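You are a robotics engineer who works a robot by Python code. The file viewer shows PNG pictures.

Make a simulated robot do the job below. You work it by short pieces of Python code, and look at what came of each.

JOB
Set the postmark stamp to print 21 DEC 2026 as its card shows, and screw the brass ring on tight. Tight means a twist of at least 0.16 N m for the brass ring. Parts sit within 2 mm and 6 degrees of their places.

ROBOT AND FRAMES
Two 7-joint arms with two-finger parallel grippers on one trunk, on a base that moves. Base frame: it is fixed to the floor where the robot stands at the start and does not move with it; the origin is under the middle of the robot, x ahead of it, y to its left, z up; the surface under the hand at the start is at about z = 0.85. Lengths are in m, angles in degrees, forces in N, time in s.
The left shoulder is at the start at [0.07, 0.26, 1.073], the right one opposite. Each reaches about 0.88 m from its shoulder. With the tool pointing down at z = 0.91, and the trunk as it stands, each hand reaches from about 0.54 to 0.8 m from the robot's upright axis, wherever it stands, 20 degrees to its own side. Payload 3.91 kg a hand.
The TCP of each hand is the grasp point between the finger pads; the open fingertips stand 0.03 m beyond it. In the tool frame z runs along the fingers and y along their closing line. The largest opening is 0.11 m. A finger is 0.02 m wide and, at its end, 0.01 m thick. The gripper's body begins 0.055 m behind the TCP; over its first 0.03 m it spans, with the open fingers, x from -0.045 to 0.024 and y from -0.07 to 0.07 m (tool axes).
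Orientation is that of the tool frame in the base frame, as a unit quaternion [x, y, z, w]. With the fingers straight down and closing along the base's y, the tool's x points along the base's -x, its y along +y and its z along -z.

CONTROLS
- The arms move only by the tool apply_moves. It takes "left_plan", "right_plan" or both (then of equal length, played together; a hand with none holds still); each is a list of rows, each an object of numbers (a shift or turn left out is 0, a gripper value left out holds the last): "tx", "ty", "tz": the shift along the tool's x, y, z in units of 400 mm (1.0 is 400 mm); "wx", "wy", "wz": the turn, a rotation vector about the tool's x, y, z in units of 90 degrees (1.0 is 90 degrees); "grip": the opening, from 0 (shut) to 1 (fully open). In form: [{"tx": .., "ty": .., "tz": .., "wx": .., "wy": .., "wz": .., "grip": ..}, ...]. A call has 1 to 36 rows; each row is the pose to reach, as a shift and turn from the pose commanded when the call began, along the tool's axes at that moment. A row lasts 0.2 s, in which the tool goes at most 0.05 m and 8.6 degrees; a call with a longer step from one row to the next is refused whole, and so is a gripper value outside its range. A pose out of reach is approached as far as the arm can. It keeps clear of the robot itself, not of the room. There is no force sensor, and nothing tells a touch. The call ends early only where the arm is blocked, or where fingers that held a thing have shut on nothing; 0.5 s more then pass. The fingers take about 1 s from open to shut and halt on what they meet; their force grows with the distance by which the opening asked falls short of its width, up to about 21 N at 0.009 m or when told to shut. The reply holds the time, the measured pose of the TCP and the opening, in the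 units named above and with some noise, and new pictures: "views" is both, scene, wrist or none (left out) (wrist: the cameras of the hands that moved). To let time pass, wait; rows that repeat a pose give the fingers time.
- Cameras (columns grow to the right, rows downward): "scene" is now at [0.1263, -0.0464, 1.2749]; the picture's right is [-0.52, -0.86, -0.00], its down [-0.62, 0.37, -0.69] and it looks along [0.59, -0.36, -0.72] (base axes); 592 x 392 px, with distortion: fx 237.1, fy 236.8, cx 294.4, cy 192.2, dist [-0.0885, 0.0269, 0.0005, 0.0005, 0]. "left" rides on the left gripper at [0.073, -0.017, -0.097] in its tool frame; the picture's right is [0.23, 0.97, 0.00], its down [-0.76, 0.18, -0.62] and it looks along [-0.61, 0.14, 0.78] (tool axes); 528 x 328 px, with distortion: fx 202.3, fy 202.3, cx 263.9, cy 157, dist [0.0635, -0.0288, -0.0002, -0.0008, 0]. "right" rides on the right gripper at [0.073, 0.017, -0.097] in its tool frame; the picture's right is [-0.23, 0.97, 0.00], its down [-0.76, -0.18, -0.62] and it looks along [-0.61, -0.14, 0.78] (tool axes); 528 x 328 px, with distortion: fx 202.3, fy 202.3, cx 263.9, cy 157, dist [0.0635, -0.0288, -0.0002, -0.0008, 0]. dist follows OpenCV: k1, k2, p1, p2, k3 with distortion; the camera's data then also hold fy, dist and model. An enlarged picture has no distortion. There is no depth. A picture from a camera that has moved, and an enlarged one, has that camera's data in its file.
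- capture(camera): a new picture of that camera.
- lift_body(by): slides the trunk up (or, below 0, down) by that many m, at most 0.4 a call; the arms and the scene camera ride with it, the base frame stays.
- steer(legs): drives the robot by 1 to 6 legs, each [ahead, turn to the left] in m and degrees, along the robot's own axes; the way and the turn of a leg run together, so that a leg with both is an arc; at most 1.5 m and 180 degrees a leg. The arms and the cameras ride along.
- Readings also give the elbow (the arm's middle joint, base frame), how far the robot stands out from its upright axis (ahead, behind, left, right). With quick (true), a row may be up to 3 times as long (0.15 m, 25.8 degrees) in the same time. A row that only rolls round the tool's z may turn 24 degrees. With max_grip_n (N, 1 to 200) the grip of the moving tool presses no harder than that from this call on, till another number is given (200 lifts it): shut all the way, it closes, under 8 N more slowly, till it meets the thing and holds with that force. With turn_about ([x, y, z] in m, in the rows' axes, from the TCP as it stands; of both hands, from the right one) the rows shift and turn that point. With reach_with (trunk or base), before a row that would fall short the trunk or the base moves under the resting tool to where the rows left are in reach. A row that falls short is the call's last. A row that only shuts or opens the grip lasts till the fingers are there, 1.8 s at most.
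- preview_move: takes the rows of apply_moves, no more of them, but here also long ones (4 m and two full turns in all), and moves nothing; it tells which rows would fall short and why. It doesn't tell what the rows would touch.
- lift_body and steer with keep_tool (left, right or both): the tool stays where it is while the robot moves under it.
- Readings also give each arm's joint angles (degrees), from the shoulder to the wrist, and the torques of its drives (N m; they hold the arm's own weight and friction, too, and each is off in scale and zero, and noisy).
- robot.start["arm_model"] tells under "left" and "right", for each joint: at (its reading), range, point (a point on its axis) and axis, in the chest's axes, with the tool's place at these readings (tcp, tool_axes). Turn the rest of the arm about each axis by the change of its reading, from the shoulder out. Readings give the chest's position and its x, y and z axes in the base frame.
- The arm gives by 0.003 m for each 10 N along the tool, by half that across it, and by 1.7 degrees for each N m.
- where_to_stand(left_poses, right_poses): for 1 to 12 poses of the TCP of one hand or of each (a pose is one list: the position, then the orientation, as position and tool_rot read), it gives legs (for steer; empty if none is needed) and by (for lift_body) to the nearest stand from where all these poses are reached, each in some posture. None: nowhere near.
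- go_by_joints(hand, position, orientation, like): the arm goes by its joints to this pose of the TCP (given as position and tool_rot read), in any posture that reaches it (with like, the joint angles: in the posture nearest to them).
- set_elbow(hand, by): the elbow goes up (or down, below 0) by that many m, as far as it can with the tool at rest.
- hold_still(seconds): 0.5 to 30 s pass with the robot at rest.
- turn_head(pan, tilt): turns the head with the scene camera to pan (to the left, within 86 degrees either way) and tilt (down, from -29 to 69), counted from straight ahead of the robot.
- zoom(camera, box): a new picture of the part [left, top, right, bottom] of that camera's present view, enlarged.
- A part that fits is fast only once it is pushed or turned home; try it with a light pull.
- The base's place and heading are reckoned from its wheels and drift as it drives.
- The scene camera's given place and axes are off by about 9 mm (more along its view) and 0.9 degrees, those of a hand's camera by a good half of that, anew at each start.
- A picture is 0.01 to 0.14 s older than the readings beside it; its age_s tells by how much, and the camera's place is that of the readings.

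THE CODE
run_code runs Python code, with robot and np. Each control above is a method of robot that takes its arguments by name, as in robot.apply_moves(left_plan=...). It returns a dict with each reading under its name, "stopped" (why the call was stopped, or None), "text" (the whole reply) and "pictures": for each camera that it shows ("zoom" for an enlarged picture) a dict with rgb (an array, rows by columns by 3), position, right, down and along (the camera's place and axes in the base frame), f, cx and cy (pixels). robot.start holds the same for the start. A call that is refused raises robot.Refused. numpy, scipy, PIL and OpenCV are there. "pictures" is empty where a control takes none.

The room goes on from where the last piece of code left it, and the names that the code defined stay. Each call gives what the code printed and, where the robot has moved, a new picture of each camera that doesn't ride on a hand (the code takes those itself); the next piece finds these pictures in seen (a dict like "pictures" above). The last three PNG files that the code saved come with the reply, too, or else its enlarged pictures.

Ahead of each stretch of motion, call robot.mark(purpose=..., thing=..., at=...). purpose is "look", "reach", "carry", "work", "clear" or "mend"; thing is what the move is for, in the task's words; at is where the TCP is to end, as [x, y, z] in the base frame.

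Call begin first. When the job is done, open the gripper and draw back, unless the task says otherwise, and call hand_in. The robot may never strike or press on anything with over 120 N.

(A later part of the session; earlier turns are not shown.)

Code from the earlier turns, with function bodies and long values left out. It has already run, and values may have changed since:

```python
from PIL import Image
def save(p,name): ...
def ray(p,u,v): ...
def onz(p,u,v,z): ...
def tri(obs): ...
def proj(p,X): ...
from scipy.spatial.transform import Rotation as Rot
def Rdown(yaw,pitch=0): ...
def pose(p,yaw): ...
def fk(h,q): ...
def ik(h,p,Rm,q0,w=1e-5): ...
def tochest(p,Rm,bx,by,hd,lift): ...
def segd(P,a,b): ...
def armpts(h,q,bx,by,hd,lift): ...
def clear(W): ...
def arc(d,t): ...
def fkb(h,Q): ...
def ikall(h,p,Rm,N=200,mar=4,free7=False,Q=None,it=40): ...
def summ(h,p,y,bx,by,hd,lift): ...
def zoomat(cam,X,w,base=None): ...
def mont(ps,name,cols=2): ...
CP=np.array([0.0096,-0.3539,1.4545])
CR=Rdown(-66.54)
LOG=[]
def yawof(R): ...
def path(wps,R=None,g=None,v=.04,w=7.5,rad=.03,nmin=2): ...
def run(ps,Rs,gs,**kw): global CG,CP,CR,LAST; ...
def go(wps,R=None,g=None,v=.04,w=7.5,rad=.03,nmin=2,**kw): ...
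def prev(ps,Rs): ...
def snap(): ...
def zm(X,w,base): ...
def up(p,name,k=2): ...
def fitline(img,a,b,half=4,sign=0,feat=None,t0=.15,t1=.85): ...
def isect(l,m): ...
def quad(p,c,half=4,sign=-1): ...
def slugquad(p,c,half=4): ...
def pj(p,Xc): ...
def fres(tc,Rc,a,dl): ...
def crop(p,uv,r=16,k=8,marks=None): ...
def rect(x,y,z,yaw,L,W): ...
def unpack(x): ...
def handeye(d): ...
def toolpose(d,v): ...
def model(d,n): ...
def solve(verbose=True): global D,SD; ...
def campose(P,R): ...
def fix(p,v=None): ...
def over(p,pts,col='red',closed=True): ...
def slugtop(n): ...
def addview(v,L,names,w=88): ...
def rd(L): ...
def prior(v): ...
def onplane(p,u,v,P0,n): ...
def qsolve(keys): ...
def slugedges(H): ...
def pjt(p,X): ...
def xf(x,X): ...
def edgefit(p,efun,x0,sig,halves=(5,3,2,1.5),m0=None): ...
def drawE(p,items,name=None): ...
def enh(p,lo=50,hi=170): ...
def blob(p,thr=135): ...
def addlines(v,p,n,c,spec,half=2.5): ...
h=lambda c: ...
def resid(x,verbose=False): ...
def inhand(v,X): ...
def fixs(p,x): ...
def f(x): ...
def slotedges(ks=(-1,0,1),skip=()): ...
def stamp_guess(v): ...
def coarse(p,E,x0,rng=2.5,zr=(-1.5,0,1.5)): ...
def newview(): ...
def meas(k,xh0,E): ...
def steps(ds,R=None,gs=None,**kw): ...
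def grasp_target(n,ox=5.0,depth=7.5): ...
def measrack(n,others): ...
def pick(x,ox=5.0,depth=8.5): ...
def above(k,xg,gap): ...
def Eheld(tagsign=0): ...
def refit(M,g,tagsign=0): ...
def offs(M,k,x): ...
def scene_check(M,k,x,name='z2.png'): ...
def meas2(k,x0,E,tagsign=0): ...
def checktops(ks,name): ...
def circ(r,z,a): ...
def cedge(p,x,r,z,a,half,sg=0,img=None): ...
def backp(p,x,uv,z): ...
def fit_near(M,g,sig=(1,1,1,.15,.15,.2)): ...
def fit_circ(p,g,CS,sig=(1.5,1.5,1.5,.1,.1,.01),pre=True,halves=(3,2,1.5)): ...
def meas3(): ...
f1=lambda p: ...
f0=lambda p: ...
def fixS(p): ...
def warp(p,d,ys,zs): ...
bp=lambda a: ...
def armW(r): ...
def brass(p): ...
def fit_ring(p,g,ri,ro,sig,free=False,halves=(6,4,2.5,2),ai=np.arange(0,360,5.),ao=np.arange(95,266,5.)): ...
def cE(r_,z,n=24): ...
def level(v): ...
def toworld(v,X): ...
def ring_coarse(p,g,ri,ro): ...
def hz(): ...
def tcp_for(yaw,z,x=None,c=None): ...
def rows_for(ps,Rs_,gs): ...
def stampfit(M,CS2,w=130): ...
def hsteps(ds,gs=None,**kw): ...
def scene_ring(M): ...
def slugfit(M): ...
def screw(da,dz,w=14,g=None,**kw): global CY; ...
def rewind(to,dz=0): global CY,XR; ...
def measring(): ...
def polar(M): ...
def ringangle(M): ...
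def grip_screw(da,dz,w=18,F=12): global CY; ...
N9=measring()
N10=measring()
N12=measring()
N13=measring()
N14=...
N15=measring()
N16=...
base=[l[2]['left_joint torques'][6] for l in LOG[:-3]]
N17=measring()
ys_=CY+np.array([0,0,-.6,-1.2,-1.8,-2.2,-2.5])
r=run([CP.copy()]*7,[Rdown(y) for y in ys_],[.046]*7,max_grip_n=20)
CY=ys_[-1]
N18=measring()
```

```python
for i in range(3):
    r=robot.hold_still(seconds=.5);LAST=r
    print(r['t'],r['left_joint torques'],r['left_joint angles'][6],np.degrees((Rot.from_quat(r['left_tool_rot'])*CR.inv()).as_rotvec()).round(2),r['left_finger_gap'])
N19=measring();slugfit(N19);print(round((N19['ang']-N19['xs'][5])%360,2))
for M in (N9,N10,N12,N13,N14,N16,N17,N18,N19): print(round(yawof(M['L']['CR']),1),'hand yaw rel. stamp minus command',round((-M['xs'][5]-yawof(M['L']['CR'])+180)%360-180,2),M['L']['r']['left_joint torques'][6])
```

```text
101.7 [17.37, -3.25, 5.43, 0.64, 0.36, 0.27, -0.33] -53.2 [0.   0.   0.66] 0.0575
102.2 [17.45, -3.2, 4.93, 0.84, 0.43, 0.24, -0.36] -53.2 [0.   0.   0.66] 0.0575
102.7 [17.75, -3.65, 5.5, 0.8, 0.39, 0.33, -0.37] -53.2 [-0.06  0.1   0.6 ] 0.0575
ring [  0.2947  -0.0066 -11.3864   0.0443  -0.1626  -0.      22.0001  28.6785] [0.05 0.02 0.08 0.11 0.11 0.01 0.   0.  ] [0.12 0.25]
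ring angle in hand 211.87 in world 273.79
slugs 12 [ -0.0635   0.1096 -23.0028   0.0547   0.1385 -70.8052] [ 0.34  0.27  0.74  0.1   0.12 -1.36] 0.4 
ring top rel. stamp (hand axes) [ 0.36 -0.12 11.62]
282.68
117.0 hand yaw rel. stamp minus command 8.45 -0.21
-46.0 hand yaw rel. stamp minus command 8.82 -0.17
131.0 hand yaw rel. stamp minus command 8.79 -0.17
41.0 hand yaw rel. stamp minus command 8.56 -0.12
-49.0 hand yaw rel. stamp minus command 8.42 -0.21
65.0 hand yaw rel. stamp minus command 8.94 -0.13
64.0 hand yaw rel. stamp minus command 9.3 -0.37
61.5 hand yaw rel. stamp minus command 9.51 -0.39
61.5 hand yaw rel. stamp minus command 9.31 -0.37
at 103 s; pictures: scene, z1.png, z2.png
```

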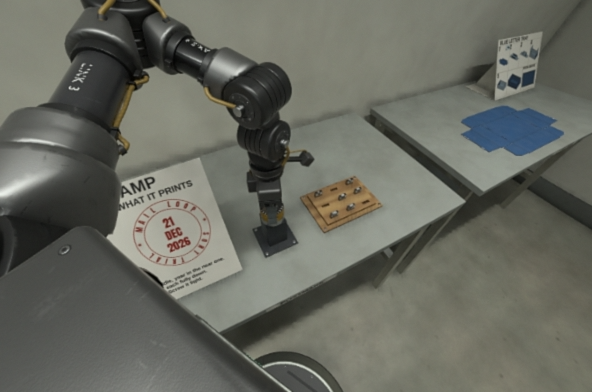

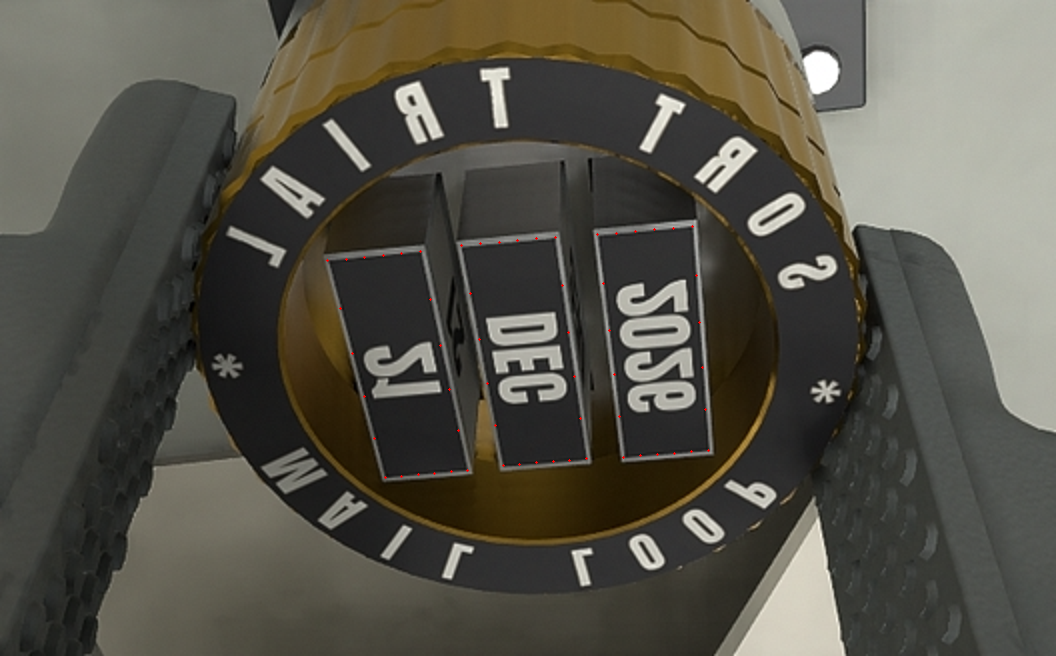

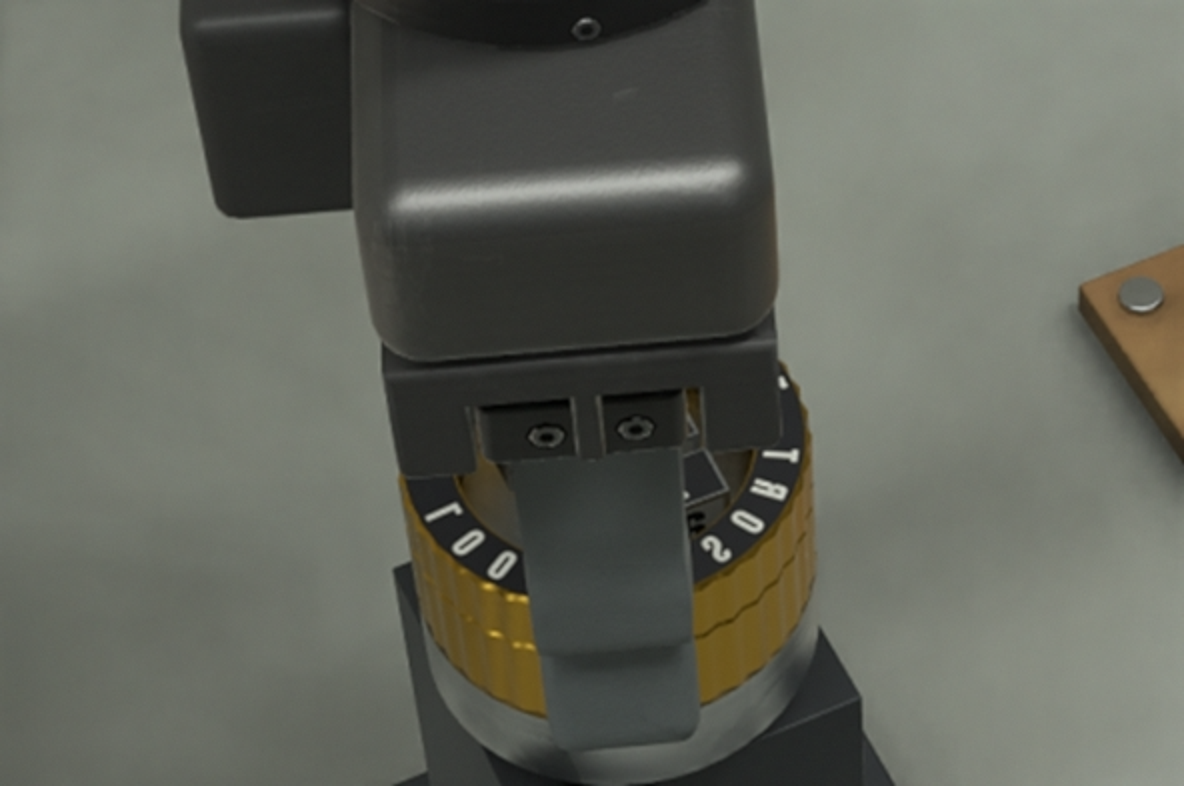

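```python
ys_=CY+np.array([-.8,-1.8,-2.6,-3.1,-3.4])
r=run([CP.copy()]*5,[Rdown(y) for y in ys_],[None]*5);CY=ys_[-1]
N20=measring();slugfit(N20);print('ring rel. stamp',round((N20['ang']-N20['xs'][5])%360,2))
```

```text
t 104.0 stop None cmd [ 0.285  -0.18    0.9996] 58.1 d(mm) [ 0.7 -0.8  2.5] dR [ 0.06 -0.1   1.49] gap 0.058
   q [111.5, 40.9, -118.4, 132.5, -69.1, 2.7, -55.8] tau [18.24, -3.34, 6.04, 0.54, 0.43, 0.21, -0.89] el [0.462, -0.0515, 1.3523] chest [-0.1246, 0.0829, 1.2524]
ring [ -0.1241  -0.0474 -11.3221   0.0533  -0.1231  -0.      22.0001  28.6785] [0.05 0.02 0.08 0.11 0.11 0.01 0.   0.  ] [0.12 0.24]
ring angle in hand 214.44 in world 273.52
slugs 12 [ -0.4889   0.0818 -22.9494   0.0847   0.2201 -68.1646] [ 0.16  0.41  0.65  0.08  0.12 -1.56] 0.4 
ring top rel. stamp (hand axes) [ 0.36 -0.13 11.63]
ring rel. stamp 282.61
at 104 s; pictures: scene, z1.png, z2.png
```

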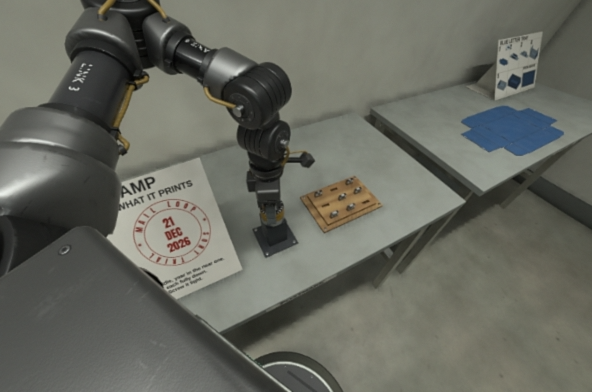

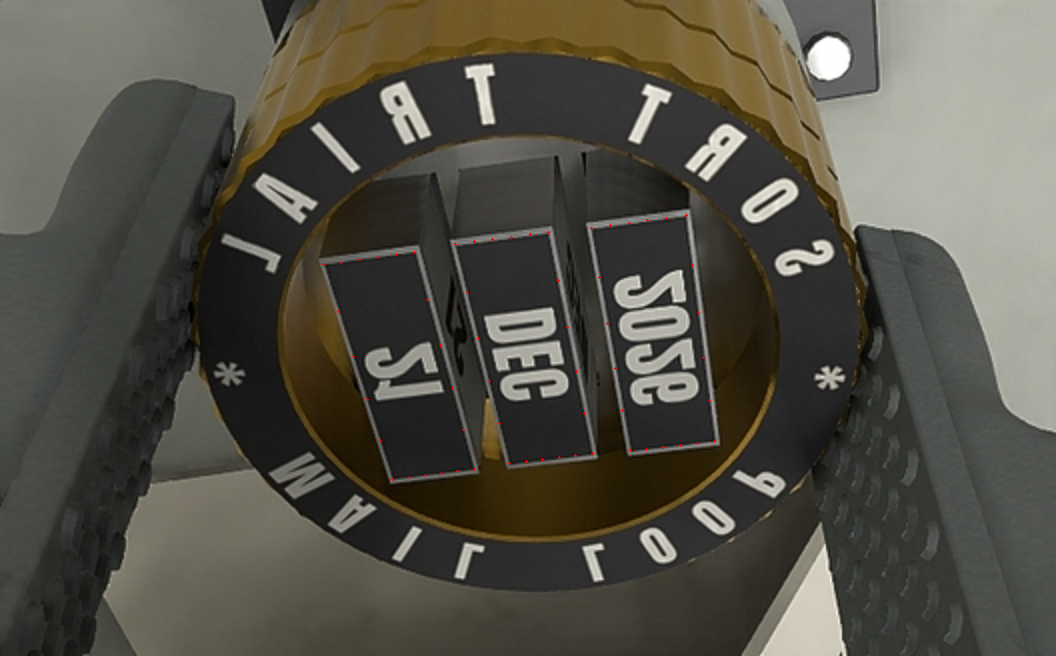

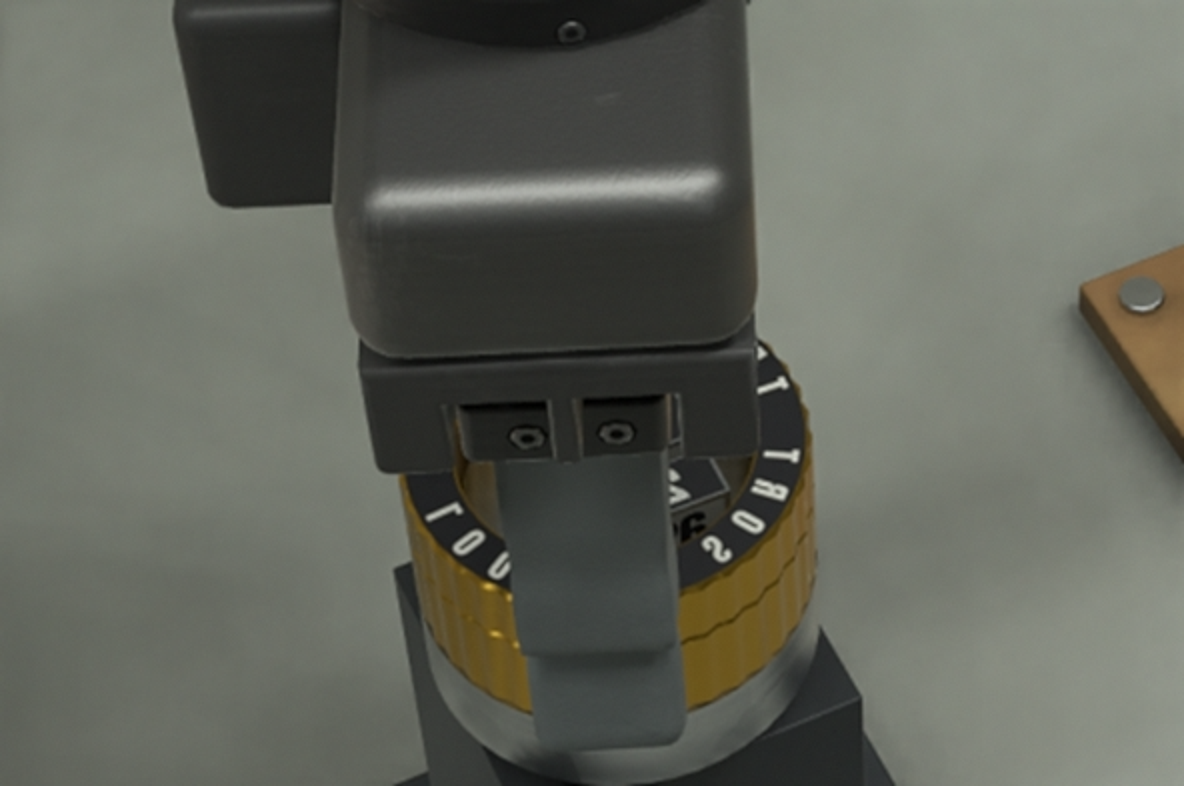

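```python
end=np.array([.30,-.30,1.14])
robot.mark(purpose='clear',thing='brass ring',at=list(end))
a=path([CP+[0,0,.085],end],g=.085,v=.035,rad=.04)
r=run([CP.copy()]+list(a[0]),[CR]+a[1],[.085]+a[2],max_grip_n=200)
F1=zoomat('scene',(272,222),100);Image.fromarray(F1['rgb']).resize((1184,786),Image.BICUBIC).save('z1.png')
save(zoomat('scene',(341,204),90),'z2.png')
```

```text
t 107.1 stop None cmd [ 0.3  -0.3   1.14] 58.1 d(mm) [-0.9  0.3 -0.5] dR [ 0.06 -0.1  -0.05] gap 0.0851
   q [126.7, 28.2, -119.9, 103.6, -72.0, 28.4, -74.1] tau [20.54, -1.99, 5.81, -3.13, 0.08, -0.18, -0.12] el [0.3952, -0.0777, 1.4452] chest [-0.1252, 0.0831, 1.2521]
at 107 s; pictures: scene, z1.png, z2.png
```

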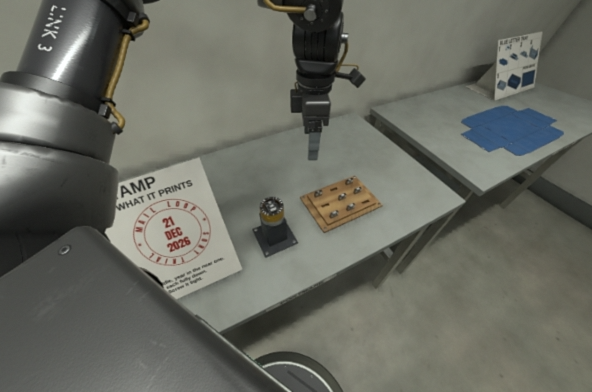

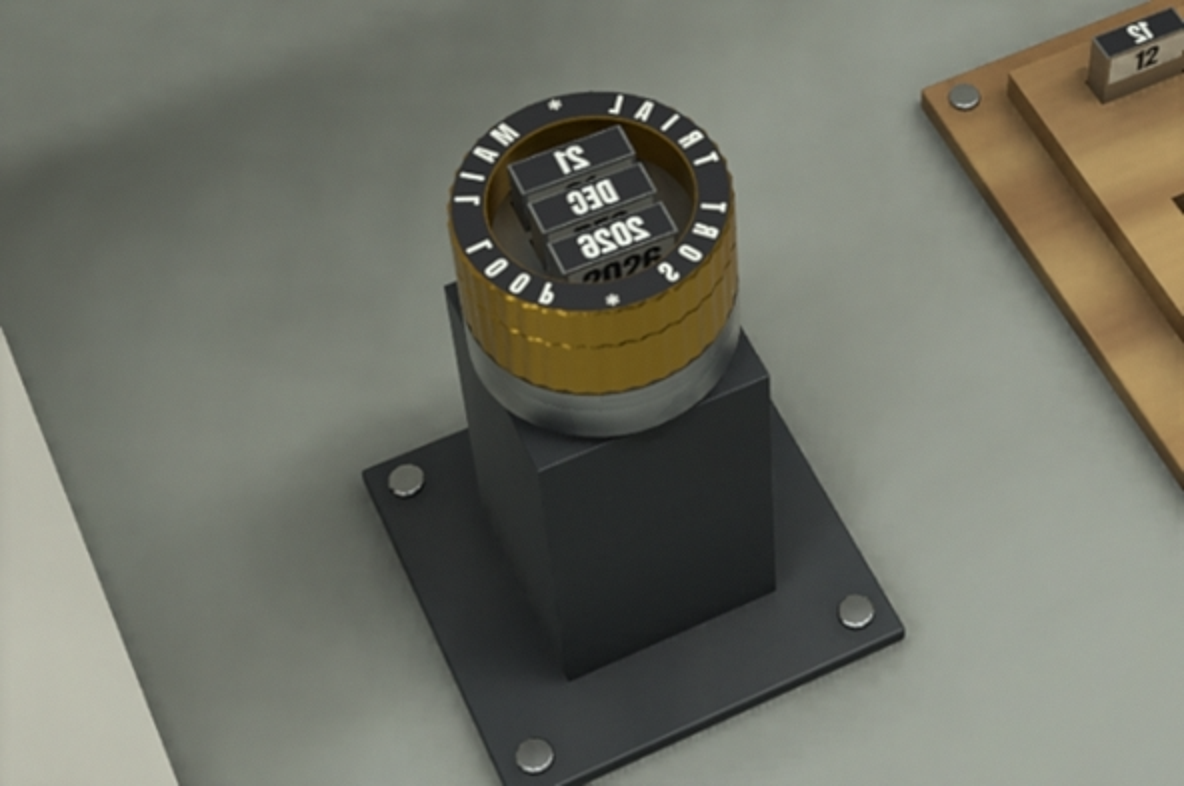

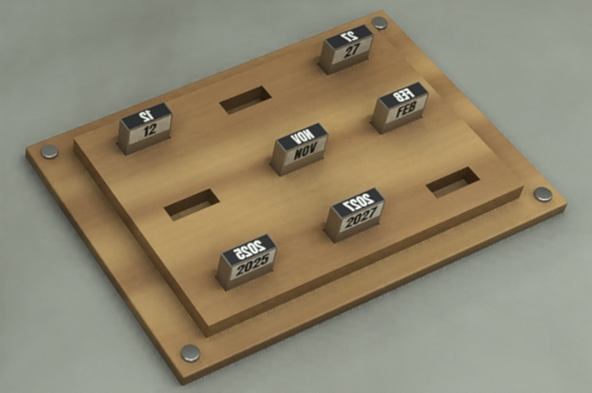

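Request:
hand_in()

```text
Handed in.
```

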